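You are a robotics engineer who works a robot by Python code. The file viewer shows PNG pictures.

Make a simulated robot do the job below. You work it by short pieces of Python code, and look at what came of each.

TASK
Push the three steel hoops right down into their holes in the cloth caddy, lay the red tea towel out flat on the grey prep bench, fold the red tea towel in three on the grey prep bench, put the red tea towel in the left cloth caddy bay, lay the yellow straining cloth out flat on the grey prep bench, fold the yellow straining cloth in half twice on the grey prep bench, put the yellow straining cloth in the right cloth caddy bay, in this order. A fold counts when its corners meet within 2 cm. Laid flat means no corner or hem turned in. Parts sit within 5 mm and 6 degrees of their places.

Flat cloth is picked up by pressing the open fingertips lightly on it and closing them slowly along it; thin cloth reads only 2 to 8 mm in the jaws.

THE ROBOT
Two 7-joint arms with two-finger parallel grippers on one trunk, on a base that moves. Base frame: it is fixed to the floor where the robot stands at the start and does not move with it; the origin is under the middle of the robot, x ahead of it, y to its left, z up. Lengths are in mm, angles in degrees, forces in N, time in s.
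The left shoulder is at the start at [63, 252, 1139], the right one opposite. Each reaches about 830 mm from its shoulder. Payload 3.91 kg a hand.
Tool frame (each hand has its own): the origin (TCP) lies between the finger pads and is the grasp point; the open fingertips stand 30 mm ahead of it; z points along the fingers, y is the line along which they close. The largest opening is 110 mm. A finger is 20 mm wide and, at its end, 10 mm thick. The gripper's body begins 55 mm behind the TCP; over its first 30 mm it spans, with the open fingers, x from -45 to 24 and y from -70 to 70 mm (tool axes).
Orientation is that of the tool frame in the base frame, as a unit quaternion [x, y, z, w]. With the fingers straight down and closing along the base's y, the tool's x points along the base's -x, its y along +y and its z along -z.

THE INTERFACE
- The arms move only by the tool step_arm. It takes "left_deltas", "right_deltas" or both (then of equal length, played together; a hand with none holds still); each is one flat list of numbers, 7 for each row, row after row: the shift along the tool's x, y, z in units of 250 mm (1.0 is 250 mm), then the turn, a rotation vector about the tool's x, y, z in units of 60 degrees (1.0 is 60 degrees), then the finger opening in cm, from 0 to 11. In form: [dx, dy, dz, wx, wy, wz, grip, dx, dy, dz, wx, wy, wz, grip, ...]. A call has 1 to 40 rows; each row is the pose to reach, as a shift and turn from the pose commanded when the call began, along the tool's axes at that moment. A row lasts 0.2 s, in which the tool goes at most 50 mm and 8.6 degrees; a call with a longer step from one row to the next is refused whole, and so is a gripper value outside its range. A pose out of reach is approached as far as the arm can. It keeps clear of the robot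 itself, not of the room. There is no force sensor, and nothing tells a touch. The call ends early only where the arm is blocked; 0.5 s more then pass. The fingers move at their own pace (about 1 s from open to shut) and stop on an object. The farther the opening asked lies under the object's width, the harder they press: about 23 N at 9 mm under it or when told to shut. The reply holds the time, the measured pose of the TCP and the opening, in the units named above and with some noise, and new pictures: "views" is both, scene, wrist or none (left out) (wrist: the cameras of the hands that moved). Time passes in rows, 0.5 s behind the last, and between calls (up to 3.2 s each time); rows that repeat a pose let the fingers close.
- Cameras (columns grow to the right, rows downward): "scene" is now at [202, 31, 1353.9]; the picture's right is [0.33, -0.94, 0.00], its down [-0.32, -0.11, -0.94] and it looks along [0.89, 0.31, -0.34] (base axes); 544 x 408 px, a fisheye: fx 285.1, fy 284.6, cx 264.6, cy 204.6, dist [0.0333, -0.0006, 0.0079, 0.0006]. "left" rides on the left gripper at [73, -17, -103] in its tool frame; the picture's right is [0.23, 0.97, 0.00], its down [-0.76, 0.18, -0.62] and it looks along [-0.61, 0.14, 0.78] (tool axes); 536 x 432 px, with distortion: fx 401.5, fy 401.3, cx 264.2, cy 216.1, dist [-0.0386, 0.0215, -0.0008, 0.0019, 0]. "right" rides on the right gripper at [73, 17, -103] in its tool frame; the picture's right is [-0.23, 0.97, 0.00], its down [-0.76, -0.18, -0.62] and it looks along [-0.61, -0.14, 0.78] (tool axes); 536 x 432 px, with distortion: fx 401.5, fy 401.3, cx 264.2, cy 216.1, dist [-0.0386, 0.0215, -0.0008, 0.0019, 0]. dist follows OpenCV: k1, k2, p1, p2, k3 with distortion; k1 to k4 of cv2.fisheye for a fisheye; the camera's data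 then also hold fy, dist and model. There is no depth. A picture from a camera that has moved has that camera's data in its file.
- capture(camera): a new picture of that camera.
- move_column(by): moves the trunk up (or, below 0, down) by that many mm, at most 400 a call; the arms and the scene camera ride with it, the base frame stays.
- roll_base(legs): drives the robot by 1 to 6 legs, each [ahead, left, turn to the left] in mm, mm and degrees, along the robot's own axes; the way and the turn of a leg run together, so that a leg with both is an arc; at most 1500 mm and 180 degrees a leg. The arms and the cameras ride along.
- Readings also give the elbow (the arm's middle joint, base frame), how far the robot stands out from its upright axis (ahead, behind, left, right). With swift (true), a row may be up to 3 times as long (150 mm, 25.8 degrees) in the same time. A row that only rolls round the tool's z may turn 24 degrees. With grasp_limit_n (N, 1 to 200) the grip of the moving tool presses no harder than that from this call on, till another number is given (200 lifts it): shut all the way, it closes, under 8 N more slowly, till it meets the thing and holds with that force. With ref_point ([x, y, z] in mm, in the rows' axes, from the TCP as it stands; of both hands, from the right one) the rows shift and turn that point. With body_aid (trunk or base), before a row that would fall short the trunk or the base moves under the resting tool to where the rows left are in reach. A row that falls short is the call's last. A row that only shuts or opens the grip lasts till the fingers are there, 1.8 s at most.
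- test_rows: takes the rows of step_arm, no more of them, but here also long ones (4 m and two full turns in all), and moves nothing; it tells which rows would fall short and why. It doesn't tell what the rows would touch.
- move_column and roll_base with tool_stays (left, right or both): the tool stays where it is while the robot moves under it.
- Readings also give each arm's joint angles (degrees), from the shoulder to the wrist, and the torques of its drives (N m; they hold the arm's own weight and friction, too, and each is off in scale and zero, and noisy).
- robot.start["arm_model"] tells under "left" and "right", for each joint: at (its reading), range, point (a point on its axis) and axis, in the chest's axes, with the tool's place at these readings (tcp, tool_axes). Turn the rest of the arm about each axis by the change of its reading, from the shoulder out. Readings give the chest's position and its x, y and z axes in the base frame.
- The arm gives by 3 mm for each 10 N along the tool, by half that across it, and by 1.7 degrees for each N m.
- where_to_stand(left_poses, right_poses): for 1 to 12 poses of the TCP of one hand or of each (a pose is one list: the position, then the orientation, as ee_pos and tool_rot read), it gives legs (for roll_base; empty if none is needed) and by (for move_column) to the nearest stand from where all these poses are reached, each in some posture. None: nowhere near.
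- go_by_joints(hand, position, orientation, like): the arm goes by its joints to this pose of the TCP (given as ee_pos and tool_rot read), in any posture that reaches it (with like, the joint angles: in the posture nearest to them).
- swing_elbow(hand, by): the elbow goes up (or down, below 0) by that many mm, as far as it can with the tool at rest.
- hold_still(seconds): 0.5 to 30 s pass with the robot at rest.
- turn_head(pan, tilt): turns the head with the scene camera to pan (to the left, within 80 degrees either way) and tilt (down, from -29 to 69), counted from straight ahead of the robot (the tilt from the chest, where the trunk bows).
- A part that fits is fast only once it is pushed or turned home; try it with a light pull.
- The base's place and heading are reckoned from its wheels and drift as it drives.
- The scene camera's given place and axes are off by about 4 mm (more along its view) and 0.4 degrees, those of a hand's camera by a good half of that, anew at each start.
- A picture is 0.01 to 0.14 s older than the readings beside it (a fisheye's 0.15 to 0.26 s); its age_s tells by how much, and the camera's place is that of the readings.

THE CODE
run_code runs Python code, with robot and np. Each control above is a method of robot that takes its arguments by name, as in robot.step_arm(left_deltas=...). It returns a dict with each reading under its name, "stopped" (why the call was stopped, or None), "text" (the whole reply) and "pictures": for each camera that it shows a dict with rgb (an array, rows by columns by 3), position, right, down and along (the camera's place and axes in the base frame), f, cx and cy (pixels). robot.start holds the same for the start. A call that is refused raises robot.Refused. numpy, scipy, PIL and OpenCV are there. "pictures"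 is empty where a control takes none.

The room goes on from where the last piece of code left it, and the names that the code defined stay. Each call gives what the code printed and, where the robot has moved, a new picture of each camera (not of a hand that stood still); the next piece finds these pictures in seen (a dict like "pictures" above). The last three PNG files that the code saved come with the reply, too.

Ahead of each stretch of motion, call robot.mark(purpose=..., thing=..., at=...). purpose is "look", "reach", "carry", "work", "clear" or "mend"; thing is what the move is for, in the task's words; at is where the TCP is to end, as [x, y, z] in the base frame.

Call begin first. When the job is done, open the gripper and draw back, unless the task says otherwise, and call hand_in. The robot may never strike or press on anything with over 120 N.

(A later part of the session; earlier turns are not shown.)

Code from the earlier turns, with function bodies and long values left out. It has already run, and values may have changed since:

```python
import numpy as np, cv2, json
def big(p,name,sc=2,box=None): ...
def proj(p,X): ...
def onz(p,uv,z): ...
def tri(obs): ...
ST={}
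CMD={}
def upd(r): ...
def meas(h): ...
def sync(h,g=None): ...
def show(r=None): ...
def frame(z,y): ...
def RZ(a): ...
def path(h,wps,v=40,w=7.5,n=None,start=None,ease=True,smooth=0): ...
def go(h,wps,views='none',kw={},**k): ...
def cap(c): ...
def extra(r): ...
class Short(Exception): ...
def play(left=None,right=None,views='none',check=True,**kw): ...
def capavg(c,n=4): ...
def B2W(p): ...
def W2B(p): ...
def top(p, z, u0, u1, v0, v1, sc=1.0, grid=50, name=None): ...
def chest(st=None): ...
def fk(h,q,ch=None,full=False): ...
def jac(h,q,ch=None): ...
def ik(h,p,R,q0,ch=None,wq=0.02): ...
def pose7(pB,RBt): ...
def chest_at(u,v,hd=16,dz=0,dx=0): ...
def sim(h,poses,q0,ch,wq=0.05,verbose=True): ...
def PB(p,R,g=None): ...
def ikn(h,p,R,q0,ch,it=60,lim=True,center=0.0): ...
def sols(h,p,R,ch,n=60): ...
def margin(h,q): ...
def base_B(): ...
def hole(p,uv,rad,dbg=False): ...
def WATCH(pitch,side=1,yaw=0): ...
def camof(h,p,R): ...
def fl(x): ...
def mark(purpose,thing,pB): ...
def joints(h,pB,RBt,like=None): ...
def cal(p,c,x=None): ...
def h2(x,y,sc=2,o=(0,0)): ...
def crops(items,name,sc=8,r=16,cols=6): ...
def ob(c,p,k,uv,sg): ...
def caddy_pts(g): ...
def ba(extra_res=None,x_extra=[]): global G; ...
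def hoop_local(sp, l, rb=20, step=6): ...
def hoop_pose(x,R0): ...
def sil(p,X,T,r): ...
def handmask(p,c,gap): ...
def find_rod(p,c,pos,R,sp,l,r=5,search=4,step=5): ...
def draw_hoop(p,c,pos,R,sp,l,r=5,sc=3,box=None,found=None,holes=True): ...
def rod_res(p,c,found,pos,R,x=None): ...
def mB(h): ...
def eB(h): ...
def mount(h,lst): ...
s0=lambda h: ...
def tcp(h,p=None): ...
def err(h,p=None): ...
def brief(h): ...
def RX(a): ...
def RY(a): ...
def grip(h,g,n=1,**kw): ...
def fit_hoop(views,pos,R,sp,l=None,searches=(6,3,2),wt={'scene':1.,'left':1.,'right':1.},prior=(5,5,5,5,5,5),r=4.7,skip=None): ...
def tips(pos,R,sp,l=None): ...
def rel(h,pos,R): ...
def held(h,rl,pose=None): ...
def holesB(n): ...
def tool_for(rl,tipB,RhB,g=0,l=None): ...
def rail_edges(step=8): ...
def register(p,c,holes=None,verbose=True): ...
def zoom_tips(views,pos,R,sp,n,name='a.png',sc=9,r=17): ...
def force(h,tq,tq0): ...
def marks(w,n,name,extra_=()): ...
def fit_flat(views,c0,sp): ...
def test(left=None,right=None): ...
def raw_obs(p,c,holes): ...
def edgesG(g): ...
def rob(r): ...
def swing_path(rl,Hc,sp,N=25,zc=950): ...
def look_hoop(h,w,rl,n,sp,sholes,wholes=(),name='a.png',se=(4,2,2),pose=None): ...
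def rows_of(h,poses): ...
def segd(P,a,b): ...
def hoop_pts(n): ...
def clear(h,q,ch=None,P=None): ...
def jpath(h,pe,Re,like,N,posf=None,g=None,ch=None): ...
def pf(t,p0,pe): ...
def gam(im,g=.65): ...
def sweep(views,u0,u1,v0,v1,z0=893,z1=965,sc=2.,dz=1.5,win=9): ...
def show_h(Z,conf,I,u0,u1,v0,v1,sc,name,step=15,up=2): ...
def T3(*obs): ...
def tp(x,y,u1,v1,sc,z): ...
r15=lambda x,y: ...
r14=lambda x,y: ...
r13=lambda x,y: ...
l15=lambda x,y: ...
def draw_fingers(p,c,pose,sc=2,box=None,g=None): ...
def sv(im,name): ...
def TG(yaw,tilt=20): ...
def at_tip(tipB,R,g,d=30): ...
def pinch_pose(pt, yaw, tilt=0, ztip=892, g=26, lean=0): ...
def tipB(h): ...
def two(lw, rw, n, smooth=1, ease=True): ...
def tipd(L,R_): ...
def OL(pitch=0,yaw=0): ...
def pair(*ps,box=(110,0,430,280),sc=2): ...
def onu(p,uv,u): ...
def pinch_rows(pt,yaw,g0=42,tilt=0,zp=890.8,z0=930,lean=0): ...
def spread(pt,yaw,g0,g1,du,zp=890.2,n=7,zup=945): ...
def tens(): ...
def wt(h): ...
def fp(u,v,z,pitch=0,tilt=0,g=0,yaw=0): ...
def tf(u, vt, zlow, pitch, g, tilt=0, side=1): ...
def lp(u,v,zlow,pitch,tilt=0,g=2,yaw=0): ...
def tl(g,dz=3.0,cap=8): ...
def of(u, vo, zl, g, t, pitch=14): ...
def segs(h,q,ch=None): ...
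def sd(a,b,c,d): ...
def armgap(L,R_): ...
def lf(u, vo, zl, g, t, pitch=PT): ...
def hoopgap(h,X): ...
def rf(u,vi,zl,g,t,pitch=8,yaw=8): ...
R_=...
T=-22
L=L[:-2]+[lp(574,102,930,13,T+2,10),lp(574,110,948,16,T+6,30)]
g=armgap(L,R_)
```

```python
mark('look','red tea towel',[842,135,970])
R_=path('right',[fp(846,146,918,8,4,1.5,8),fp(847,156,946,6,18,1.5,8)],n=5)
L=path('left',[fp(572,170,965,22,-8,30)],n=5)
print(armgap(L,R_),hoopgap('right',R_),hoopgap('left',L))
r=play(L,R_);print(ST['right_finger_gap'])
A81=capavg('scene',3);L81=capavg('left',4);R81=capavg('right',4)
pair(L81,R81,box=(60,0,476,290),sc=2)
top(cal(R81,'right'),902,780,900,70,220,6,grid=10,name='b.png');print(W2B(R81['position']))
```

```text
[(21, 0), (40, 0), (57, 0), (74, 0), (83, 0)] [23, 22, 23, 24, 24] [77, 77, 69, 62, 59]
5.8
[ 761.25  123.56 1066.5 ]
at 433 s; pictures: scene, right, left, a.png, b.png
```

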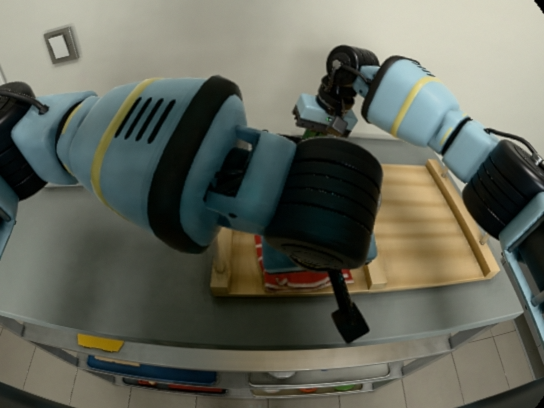

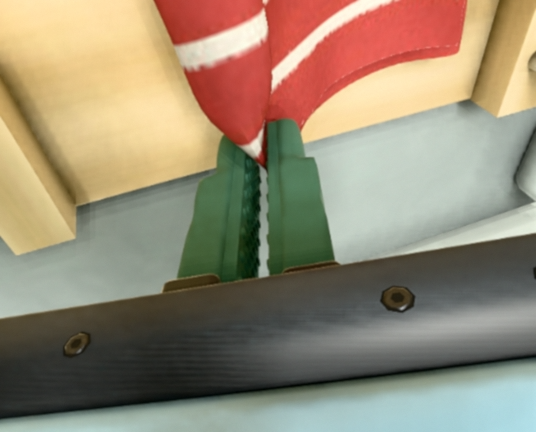

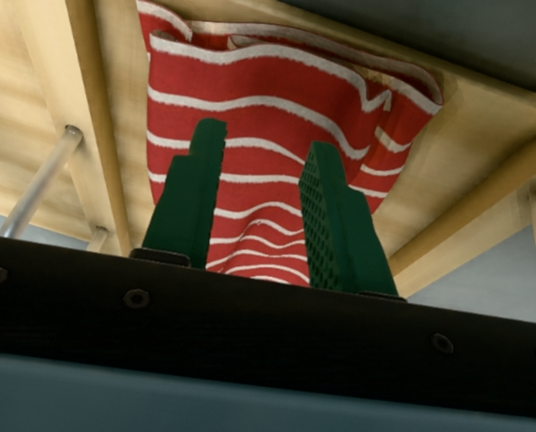

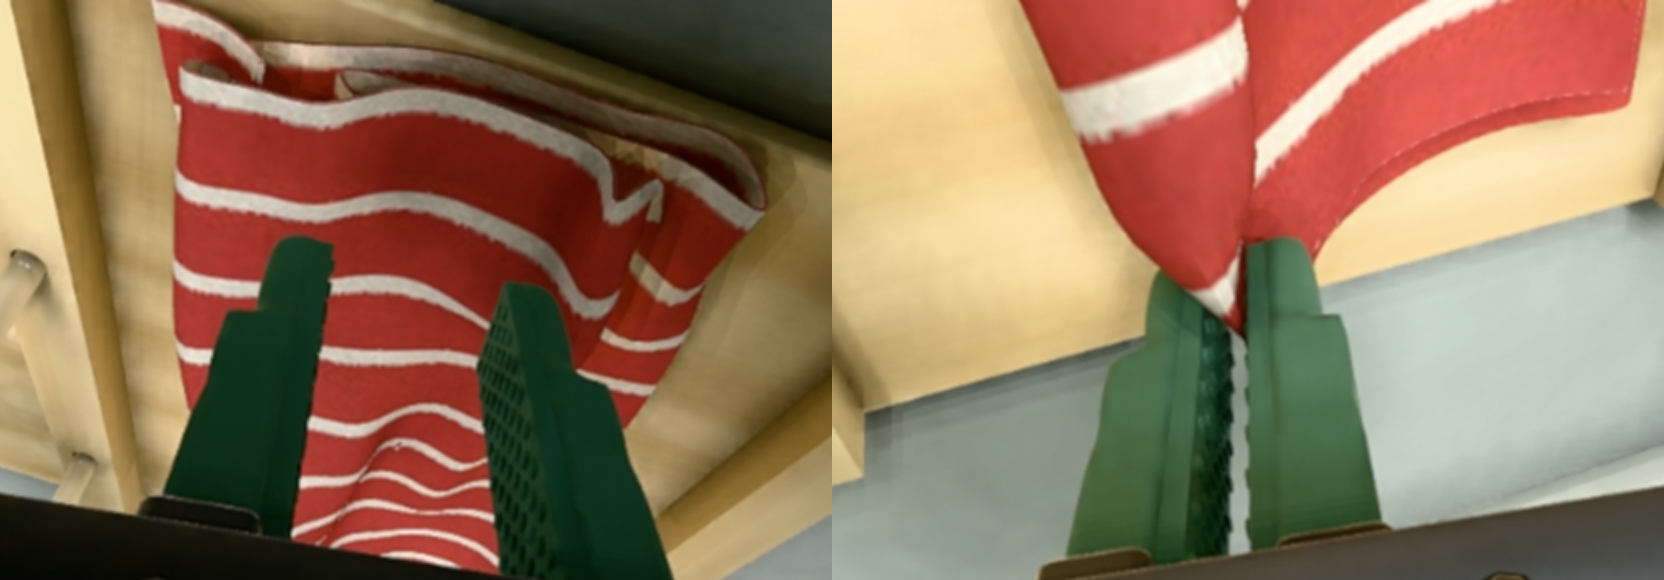

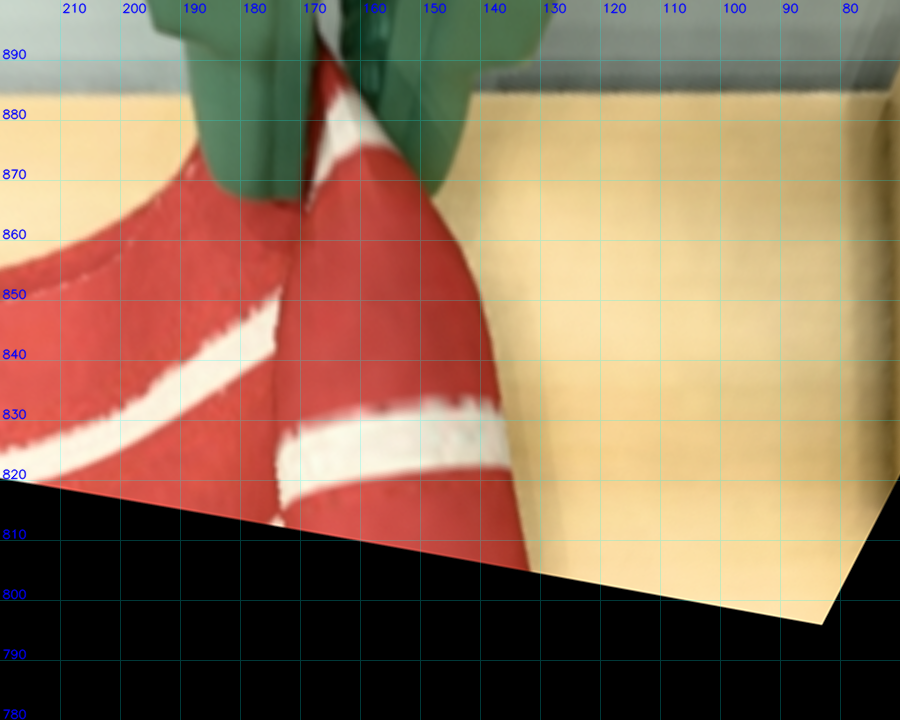

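```python
mark('look','red tea towel',[845,172,1015])
R_=path('right',[fp(847,190,990,5,36,1.5,6)],n=5)
print(armgap([tuple(CMD['left'])],R_),hoopgap('right',R_),test(None,R_))
r=play(None,R_);print(ST['right_finger_gap'])
R82=capavg('right',4);L82=capavg('left',4)
big(R82,'a.png',3,(0,0,420,260))
big(gam(L82['rgb'],.7),'b.png',4,(120,120,400,310));print(W2B(R82['position']))
```

```text
[(83, 0), (86, 0), (89, 0), (91, 0), (92, 0)] [25, 27, 29, 32, 33] every row is in reach
5.8
[ 764.41  124.42 1097.73]
at 435 s; pictures: scene, right, a.png, b.png
```

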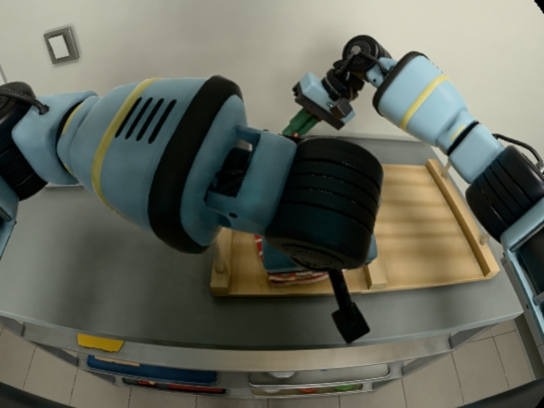

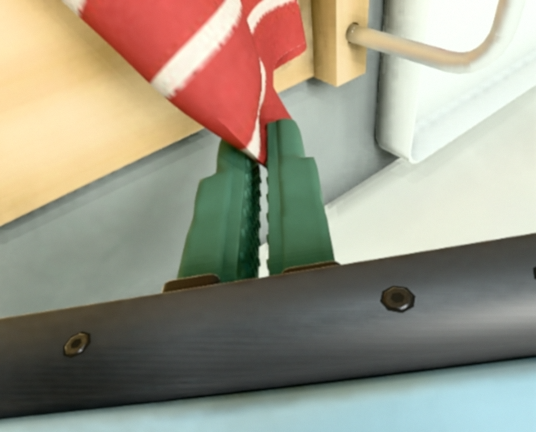

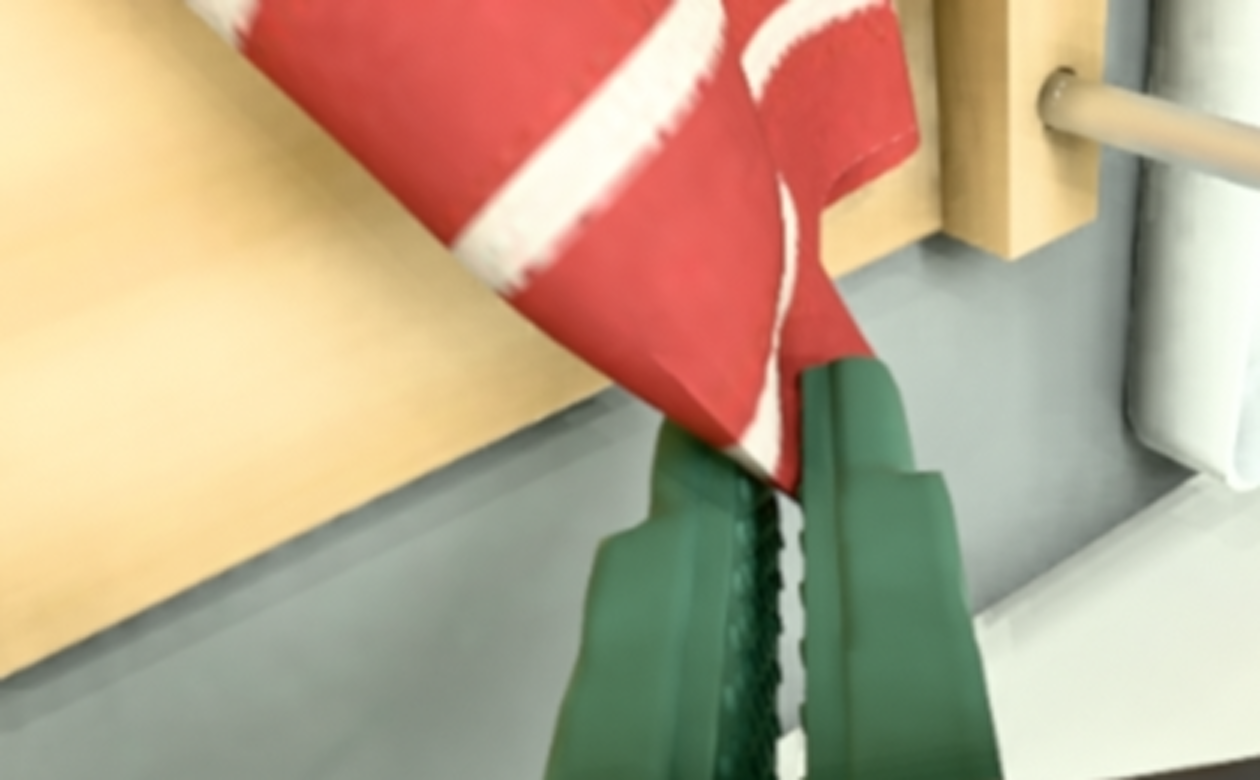

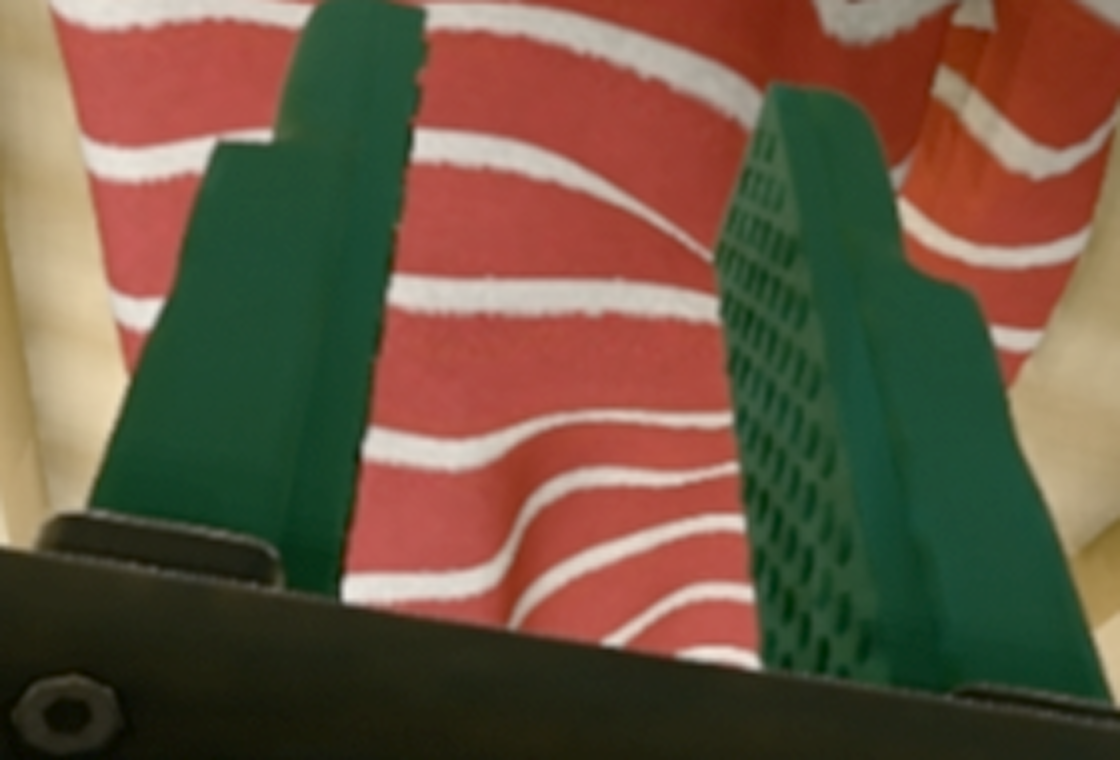

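```python
import inspect
S=capavg('scene');Lc=capavg('left');Rc=capavg('right')
big(gam(S['rgb']),'a.png',2);big(gam(Lc['rgb']),'b.png',2);big(gam(Rc['rgb']),'c.png',2)
print(tipB('left'),tipB('right'))
```

```text
[572. 170. 965.] [847. 190. 990.]
at 435 s; pictures: a.png, b.png, c.png
```

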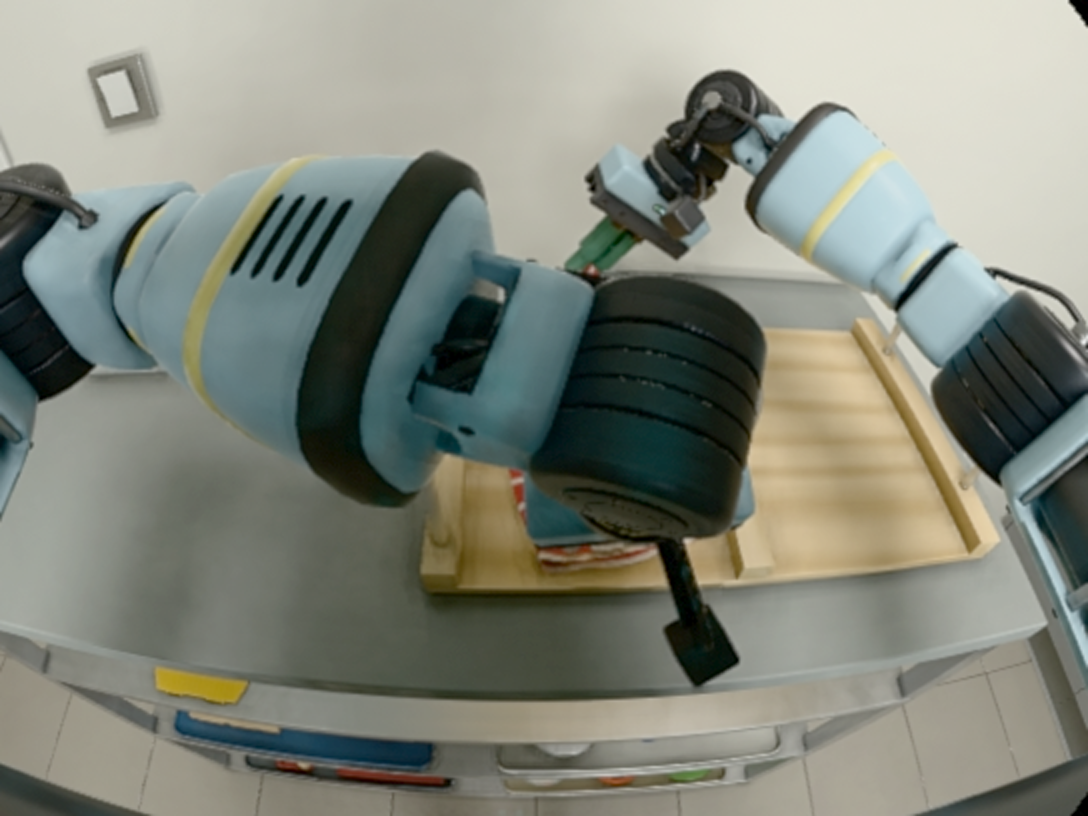

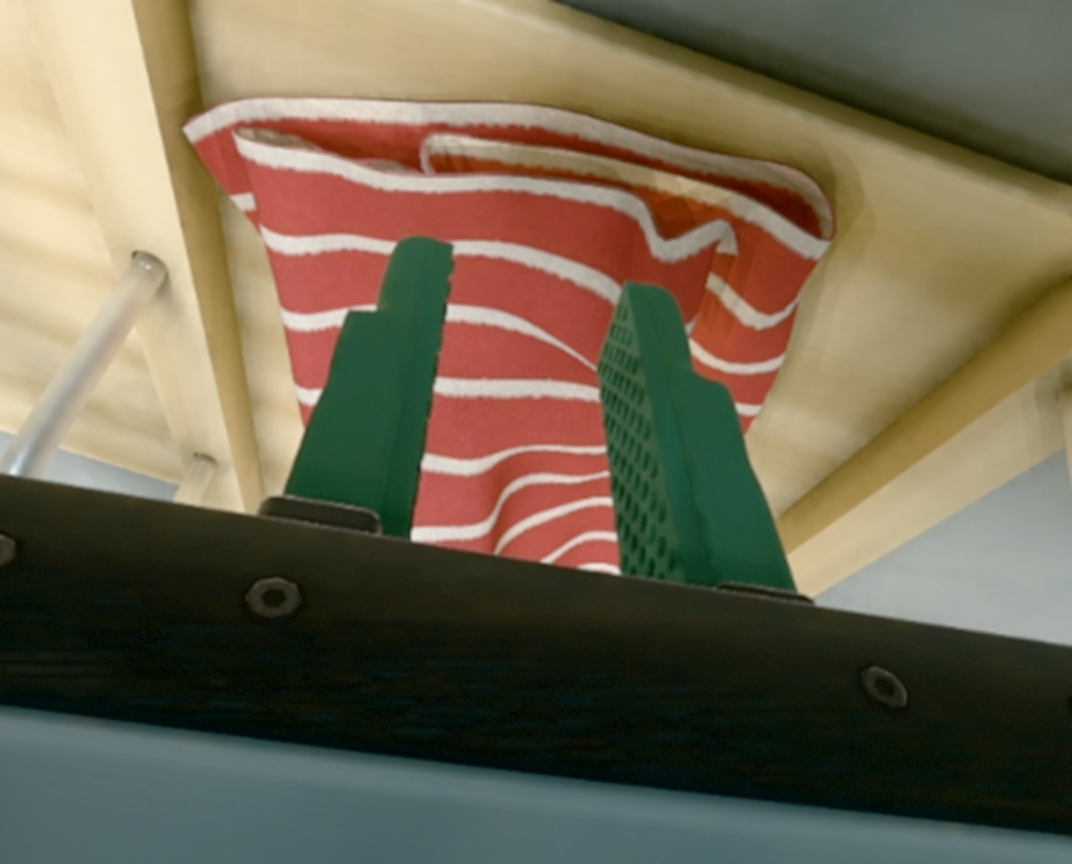

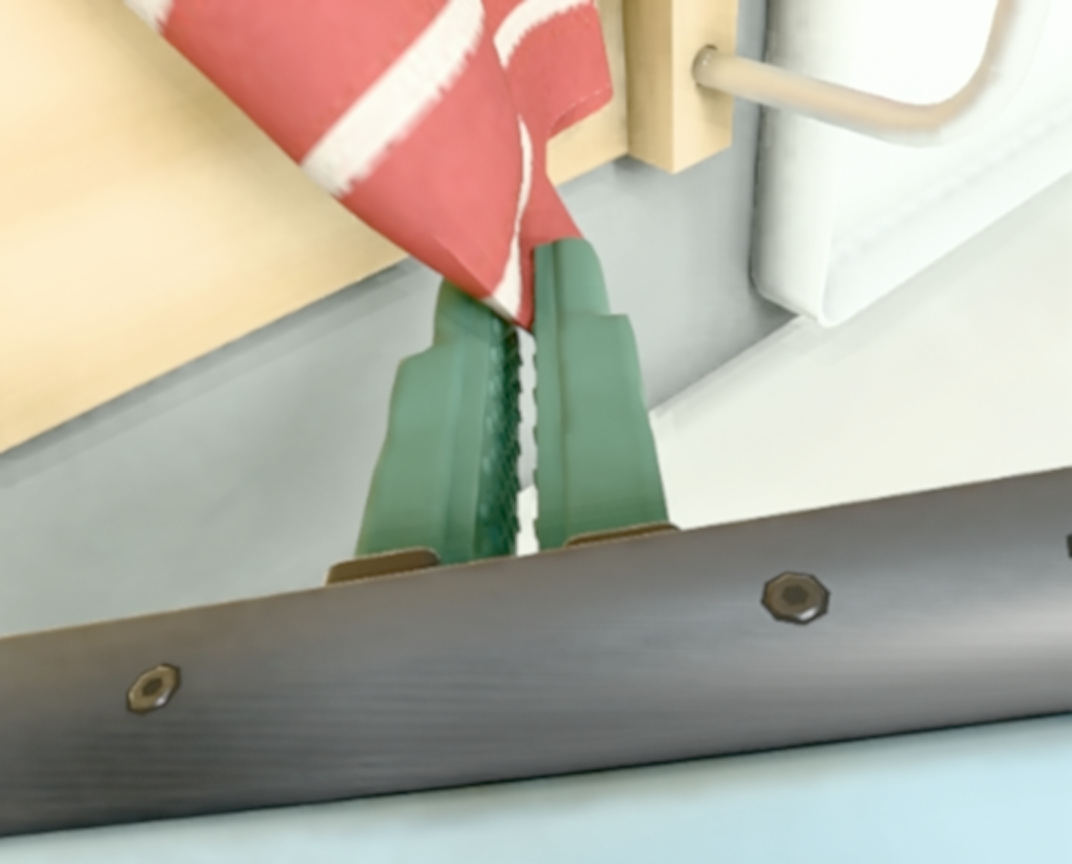

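```python
W=[fp(847,168,965,6,24,1.5,7),fp(846,148,935,8,12,1.5,8),rf(846,140,912,1.5,4),rf(846,138,906,1.5,3)]
X=path('right',W,v=18,w=5,smooth=1)
print(len(X),hoopgap('right',X),armgap([tuple(CMD['left'])],X),test(right=X))
```

```text
8 [31, 30, 27, 24, 21, 19, 19, 20] [(91, 0), (89, 0), (87, 0), (84, 0), (80, 0), (74, 0), (64, 0), (60, 0)] every row is in reach
at 435 s; pictures: scene
```

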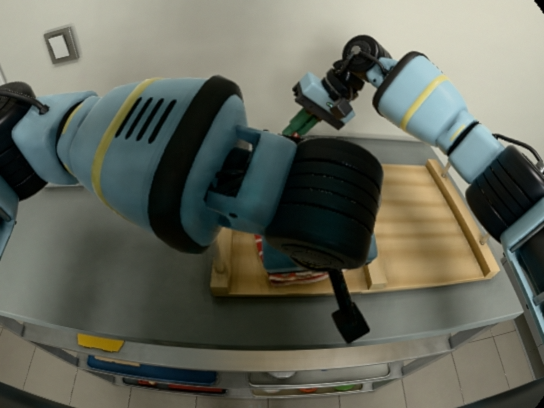

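```python
mark('mend','red tea towel',W2B(X[-1][0]))
r=play(right=X)
R83=capavg('right');L83=capavg('left')
big(gam(R83['rgb']),'a.png',2);big(gam(L83['rgb']),'b.png',2)
print(ST['right_finger_gap'],tipB('right'))
```

```text
5.7 [846.1  137.26 907.42]
at 437 s; pictures: scene, right, a.png, b.png
```

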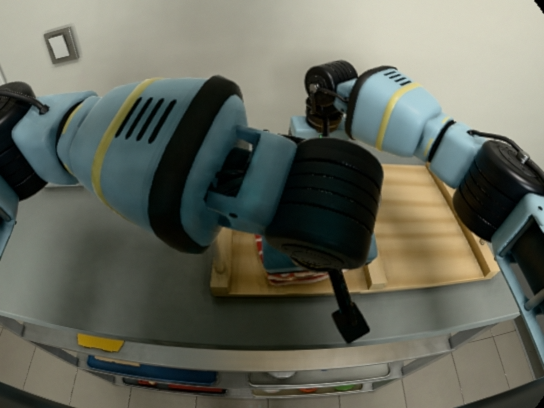

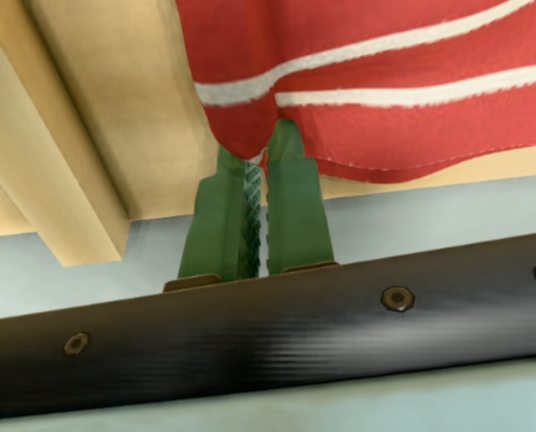

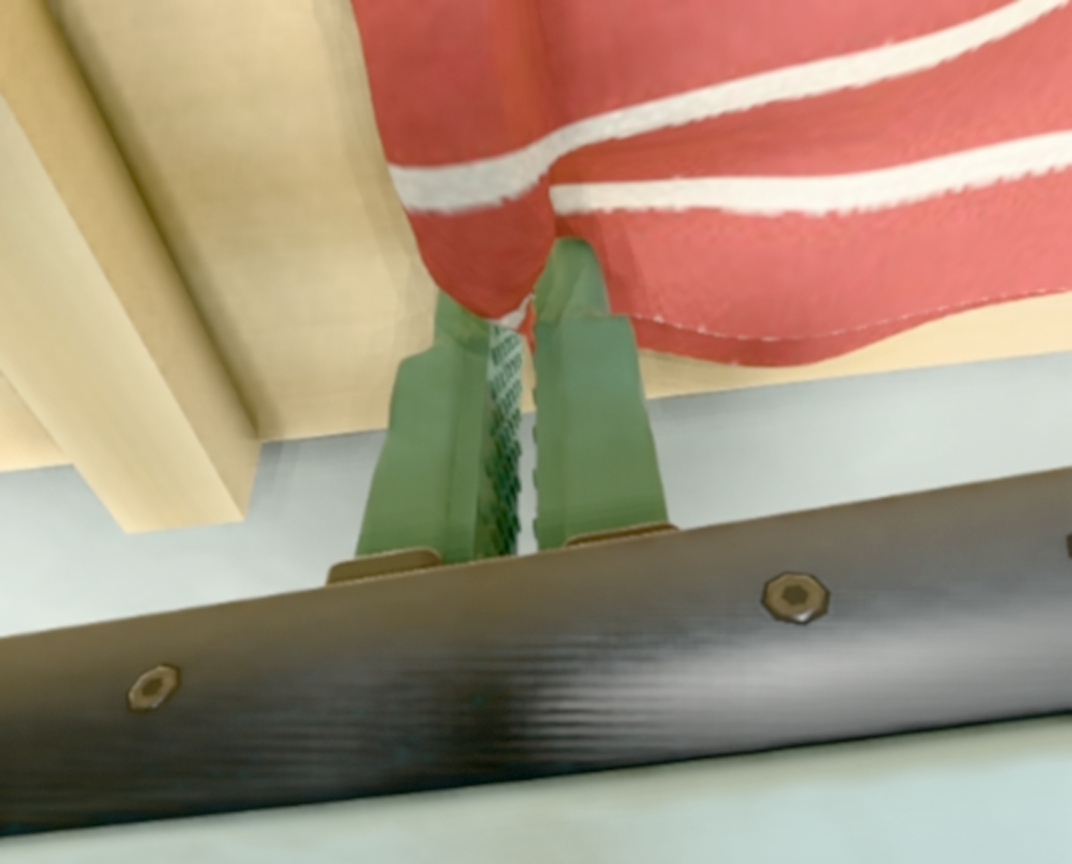

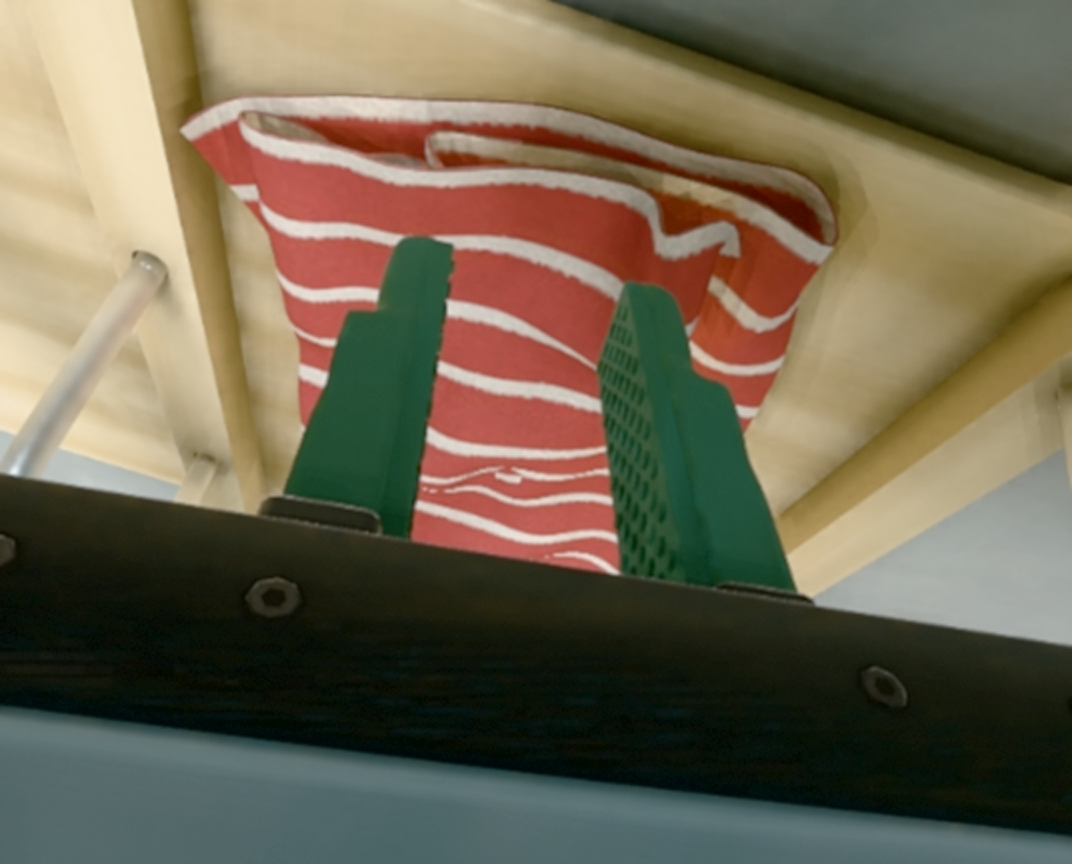

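```python
X=[rf(846,138,904.5,1.5,3)]+[rf(846,138,904.5,g,3) for g in (8,16,24,32,40,46)]+[rf(846,138,z,46,3) for z in (908,918,935)]+[fp(848,150,965,8,8,46,8),fp(850,165,980,8,10,46,8)]
print(hoopgap('right',X),armgap([tuple(CMD['left'])],X),test(right=X))
if min(hoopgap('right',X))>=10:
    mark('clear','red tea towel',W2B(X[-1][0]))
    r=play(right=X)
    R84=capavg('right');L84=capavg('left')
    big(gam(R84['rgb']),'a.png',2);big(gam(L84['rgb']),'b.png',2)
    top(cal(R84,'right'),905,740,920,60,320,4,20,'c.png')
```

```text
[20, 19, 18, 15, 12, 9, 7, 8, 9, 11, 39, 53] [(60, 0), (62, 0), (64, 0), (66, 0), (69, 0), (71, 0), (73, 0), (73, 0), (76, 0), (80, 0), (75, 0), (71, 0)] every row is in reach
at 437 s; pictures: scene
```

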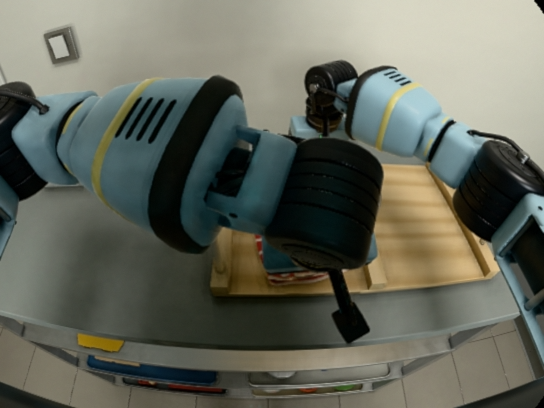

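```python
X=[rf(846,138,904.5,1.5,3)]+[rf(846,138,904.5,g,t) for g,t in ((8,2.5),(16,2),(24,1),(32,0.5),(40,0))]+[rf(846,138,z,40,0) for z in (904.5,908,918,935)]+[fp(848,146,965,8,5,40,8),fp(850,165,980,8,10,40,8)]
hg=hoopgap('right',X);print(hg,armgap([tuple(CMD['left'])],X),test(right=X))
if min(hg)>=10:
    mark('clear','red tea towel',W2B(X[-1][0]))
    r=play(right=X)
    R84=capavg('right');L84=capavg('left')
    big(gam(R84['rgb']),'a.png',2);big(gam(L84['rgb']),'b.png',2)
    top(cal(R84,'right'),905,740,920,60,320,4,20,'c.png')
```

```text
[20, 20, 19, 18, 16, 14, 14, 14, 15, 17, 40, 53] [(60, 0), (60, 0), (62, 0), (62, 0), (63, 0), (64, 0), (64, 0), (65, 0), (67, 0), (72, 0), (72, 0), (71, 0)] every row is in reach
at 440 s; pictures: scene, right, a.png, b.png, c.png
```

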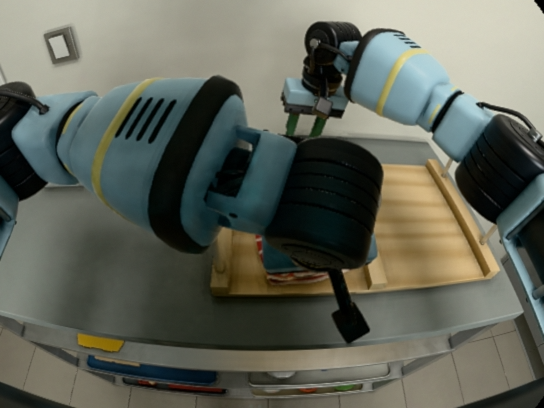

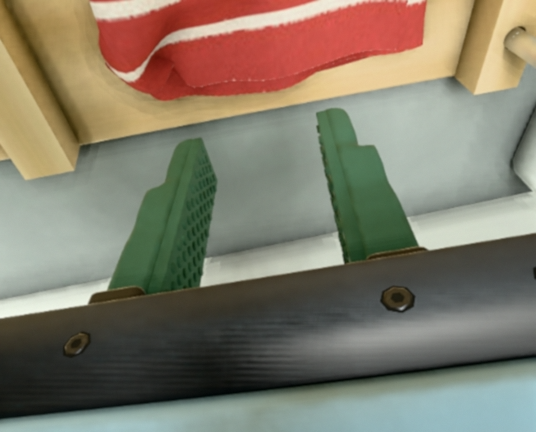

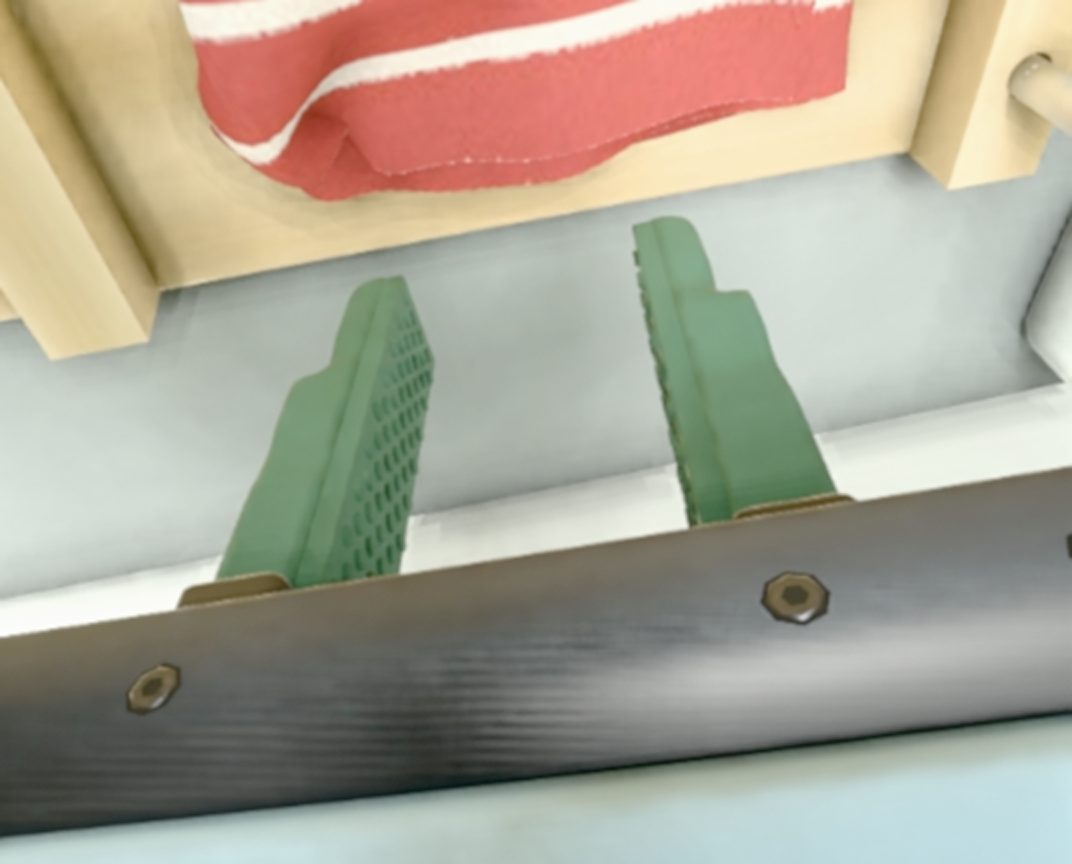

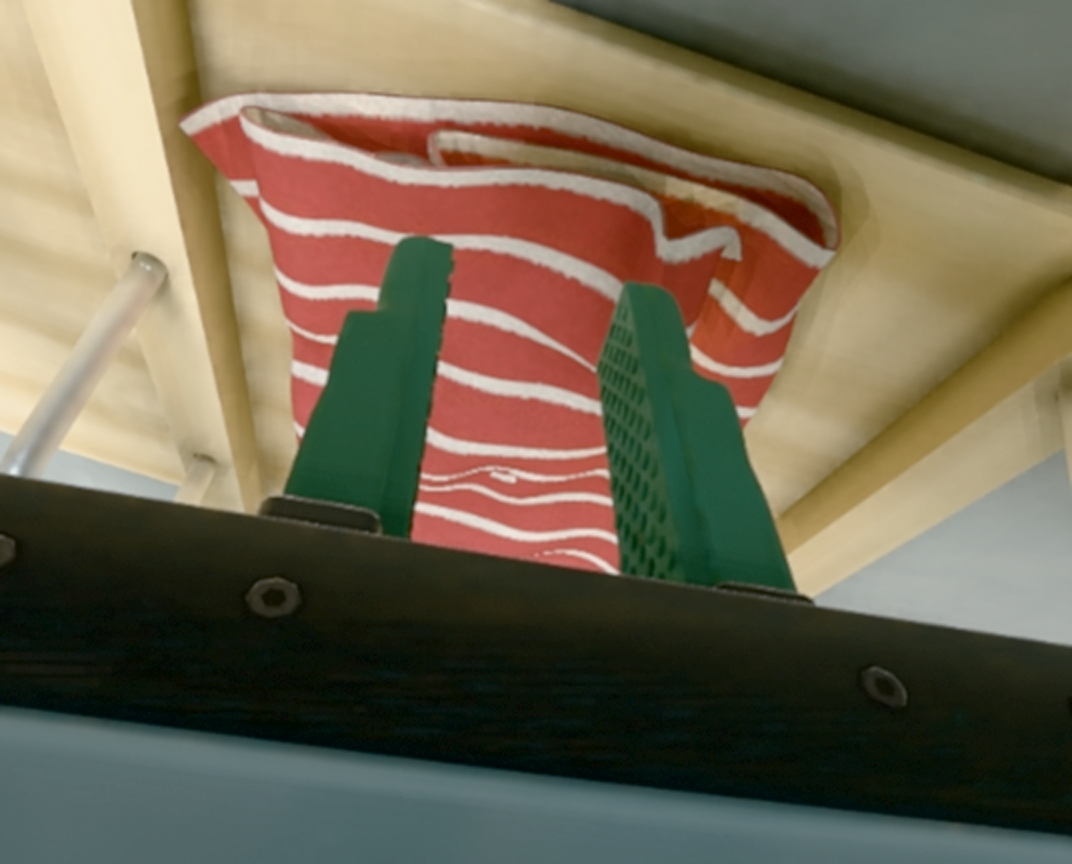

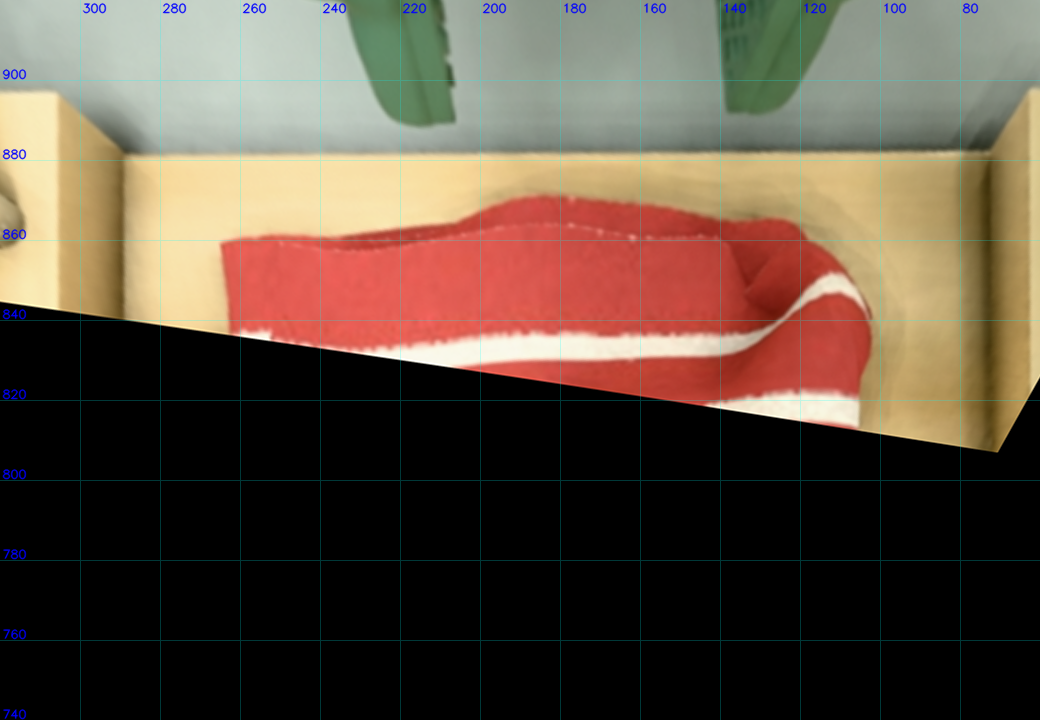

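```python
P=capavg('right',12)
im=P['rgb'][0:125,70:330].astype(float)
r_=im[...,0]
e=np.clip((r_-130)/(235-130),0,1)*255
big(e.astype(np.uint8),'a.png',5)
big(P['rgb'],'b.png',5,box=(70,0,330,125))
```

```text
at 440 s; pictures: a.png, b.png
```

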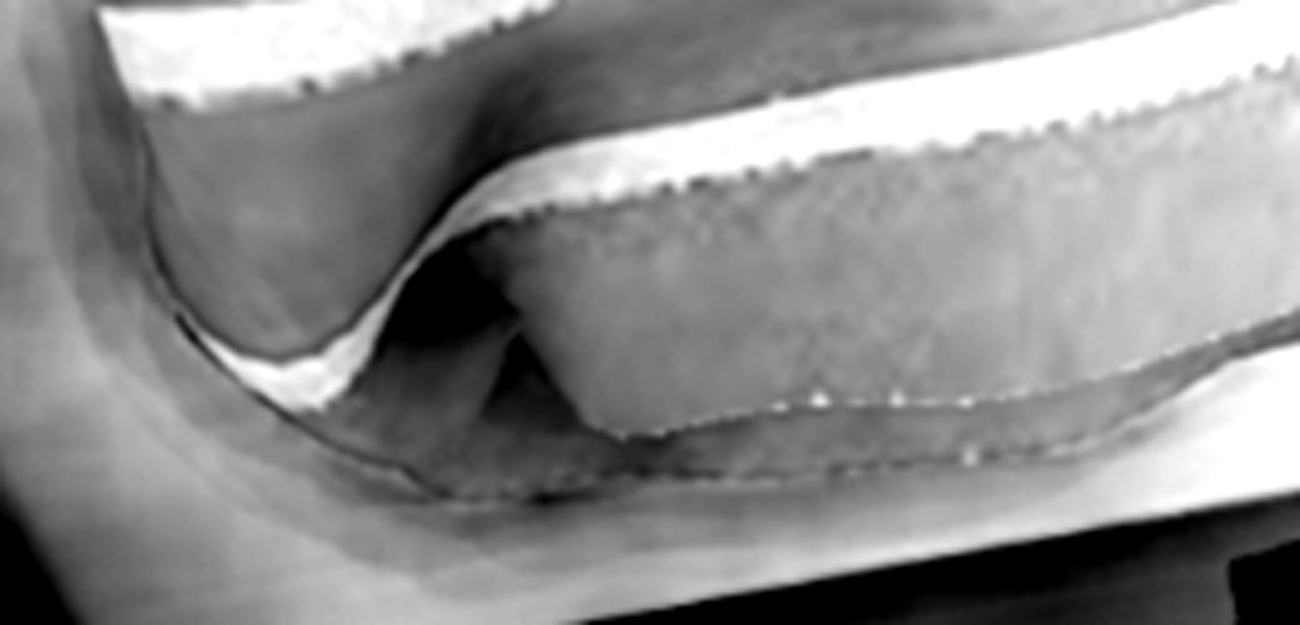

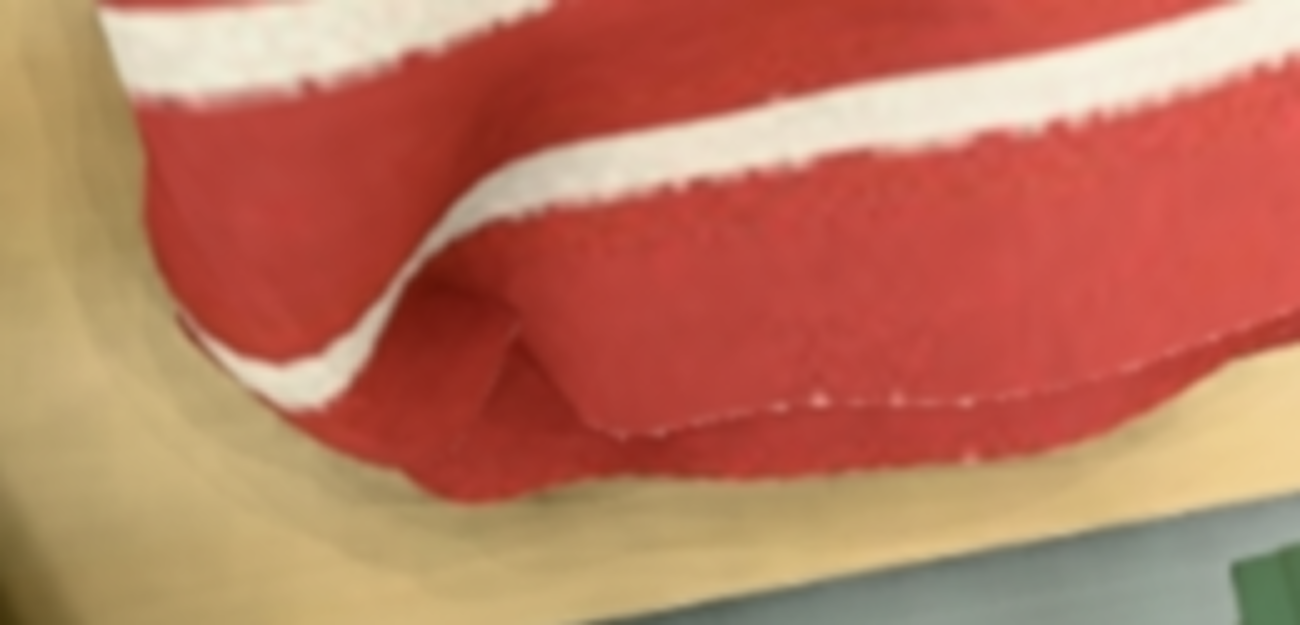

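```python
print(ST['right_joint angles'],ST['left_joint angles'],ST['trunk travel left (down, up)'],ST['stands out'],W2B(ST['chest position']))
def simcam(h,pose):
    p,R,g=pose; base=dict(R84 if h=='right' else L84)
    s=1 if h=='right' else -1
    base['position']=p+R.apply([73,17*s,-103])
    base['right']=R.apply([-.23*s,.97,0]);base['down']=R.apply([-.76,-.18*s,-.62]);base['along']=R.apply([-.61,-.14*s,.78])
    return base
pts=B2W(np.array([[865,120,905],[840,102,905],[780,105,905],[720,108,905],[868,180,905],[860,262,905]]))
for yaw in(-180,-195):
  for tilt in(40,50,58):
    for pitch in(0,8,15):
      for (u,v,z) in((860,70,965),(875,60,960),(890,70,955)):
        po=fp(u,v,z,pitch,tilt,70,yaw)
        q=np.array(ST['right_joint angles'],float)
        for x in path('right',[po],v=60,w=20):
            q,e=ik('right',x[0],x[1],q)
        c=simcam('right',po);C=W2B(c['position']);d=C-W2B(pts[0])
        if e<3: print(yaw,tilt,pitch,(u,v,z),'e',round(e,1),'C',C.round(),'el',round(np.degrees(np.arctan2(d[2],np.hypot(d[0],d[1])))),'az',round(np.degrees(np.arctan2(d[0],-d[1]))),proj(c,pts).round().astype(int).tolist())
```

```text
[118.1, 6.8, -79.5, 43.9, -93.7, 86.0, -150.7] [125.9, 7.2, -93.0, 115.3, 74.3, -84.2, 111.9] [-401.0, 114.0] [724.0, 290.0, 327.0, 337.0] [ 205.52  235.68 1148.9 ]
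-195 50 0 (860, 70, 965) e 2.0 C [ 926.  -55. 1023.] el 33 az 19 [[284, 59], [327, 101], [363, 186], [389, 249], [224, 62], [179, 78]]
at 440 s; pictures: none, as the robot has not moved
```

```python
res=[]
for yaw in(-170,-180,-195,-210):
  for tilt in(35,45,55):
    for pitch in(0,10,20):
      for (u,v,z) in((840,80,965),(860,80,960),(880,85,955)):
        po=fp(u,v,z,pitch,tilt,80,yaw)
        q=np.array(ST['right_joint angles'],float)
        for x in path('right',[po],v=90,w=35,ease=False):
            q,e=ik('right',x[0],x[1],q)
        c=simcam('right',po);C=W2B(c['position']);d=C-W2B(pts[0])
        if e<1.5: print(yaw,tilt,pitch,(u,v,z),'e',round(e,1),'C',C.round(),'el',round(np.degrees(np.arctan2(d[2],np.hypot(d[0],d[1])))),'az',round(np.degrees(np.arctan2(d[0],-d[1]))),proj(c,pts).round().astype(int).tolist(),q.round().tolist())
```

```text
-210 55 0 (840, 80, 965) e 0.0 C [895. -58. 999.] el 28 az 9 [[269, 9], [325, 44], [394, 134], [444, 201], [222, 31], [195, 61]] [127.0, 19.0, -144.0, 38.0, -164.0, -75.0, -163.0]
-210 55 10 (840, 80, 965) e 0.0 C [ 871.  -64. 1004.] el 28 az 2 [[286, 28], [338, 60], [408, 155], [465, 232], [247, 56], [225, 90]] [134.0, 26.0, -143.0, 59.0, -164.0, -54.0, -167.0]
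-210 55 10 (860, 80, 960) e 0.0 C [891. -64. 999.] el 27 az 8 [[307, 68], [358, 101], [424, 190], [477, 261], [263, 87], [238, 113]] [130.0, 23.0, -142.0, 49.0, -164.0, -59.0, -166.0]
-210 55 10 (880, 85, 955) e 0.0 C [911. -59. 994.] el 26 az 14 [[331, 104], [382, 139], [446, 224], [496, 291], [282, 115], [253, 135]] [124.0, 18.0, -141.0, 36.0, -164.0, -64.0, -164.0]
-210 55 20 (840, 80, 965) e 0.0 C [ 846.  -67. 1005.] el 28 az -6 [[303, 47], [350, 76], [423, 177], [485, 265], [270, 81], [253, 120]] [137.0, 32.0, -141.0, 73.0, -164.0, -36.0, -170.0]
-210 55 20 (860, 80, 960) e 0.0 C [ 866.  -67. 1000.] el 27 az 0 [[321, 86], [369, 117], [439, 214], [500, 299], [284, 111], [264, 142]] [134.0, 29.0, -140.0, 66.0, -164.0, -39.0, -169.0]
-210 55 20 (880, 85, 955) e 0.0 C [886. -62. 995.] el 26 az 7 [[343, 121], [393, 156], [462, 252], [522, 335], [301, 138], [276, 163]] [131.0, 26.0, -139.0, 58.0, -164.0, -43.0, -168.0]
at 440 s; pictures: none, as the robot has not moved
```

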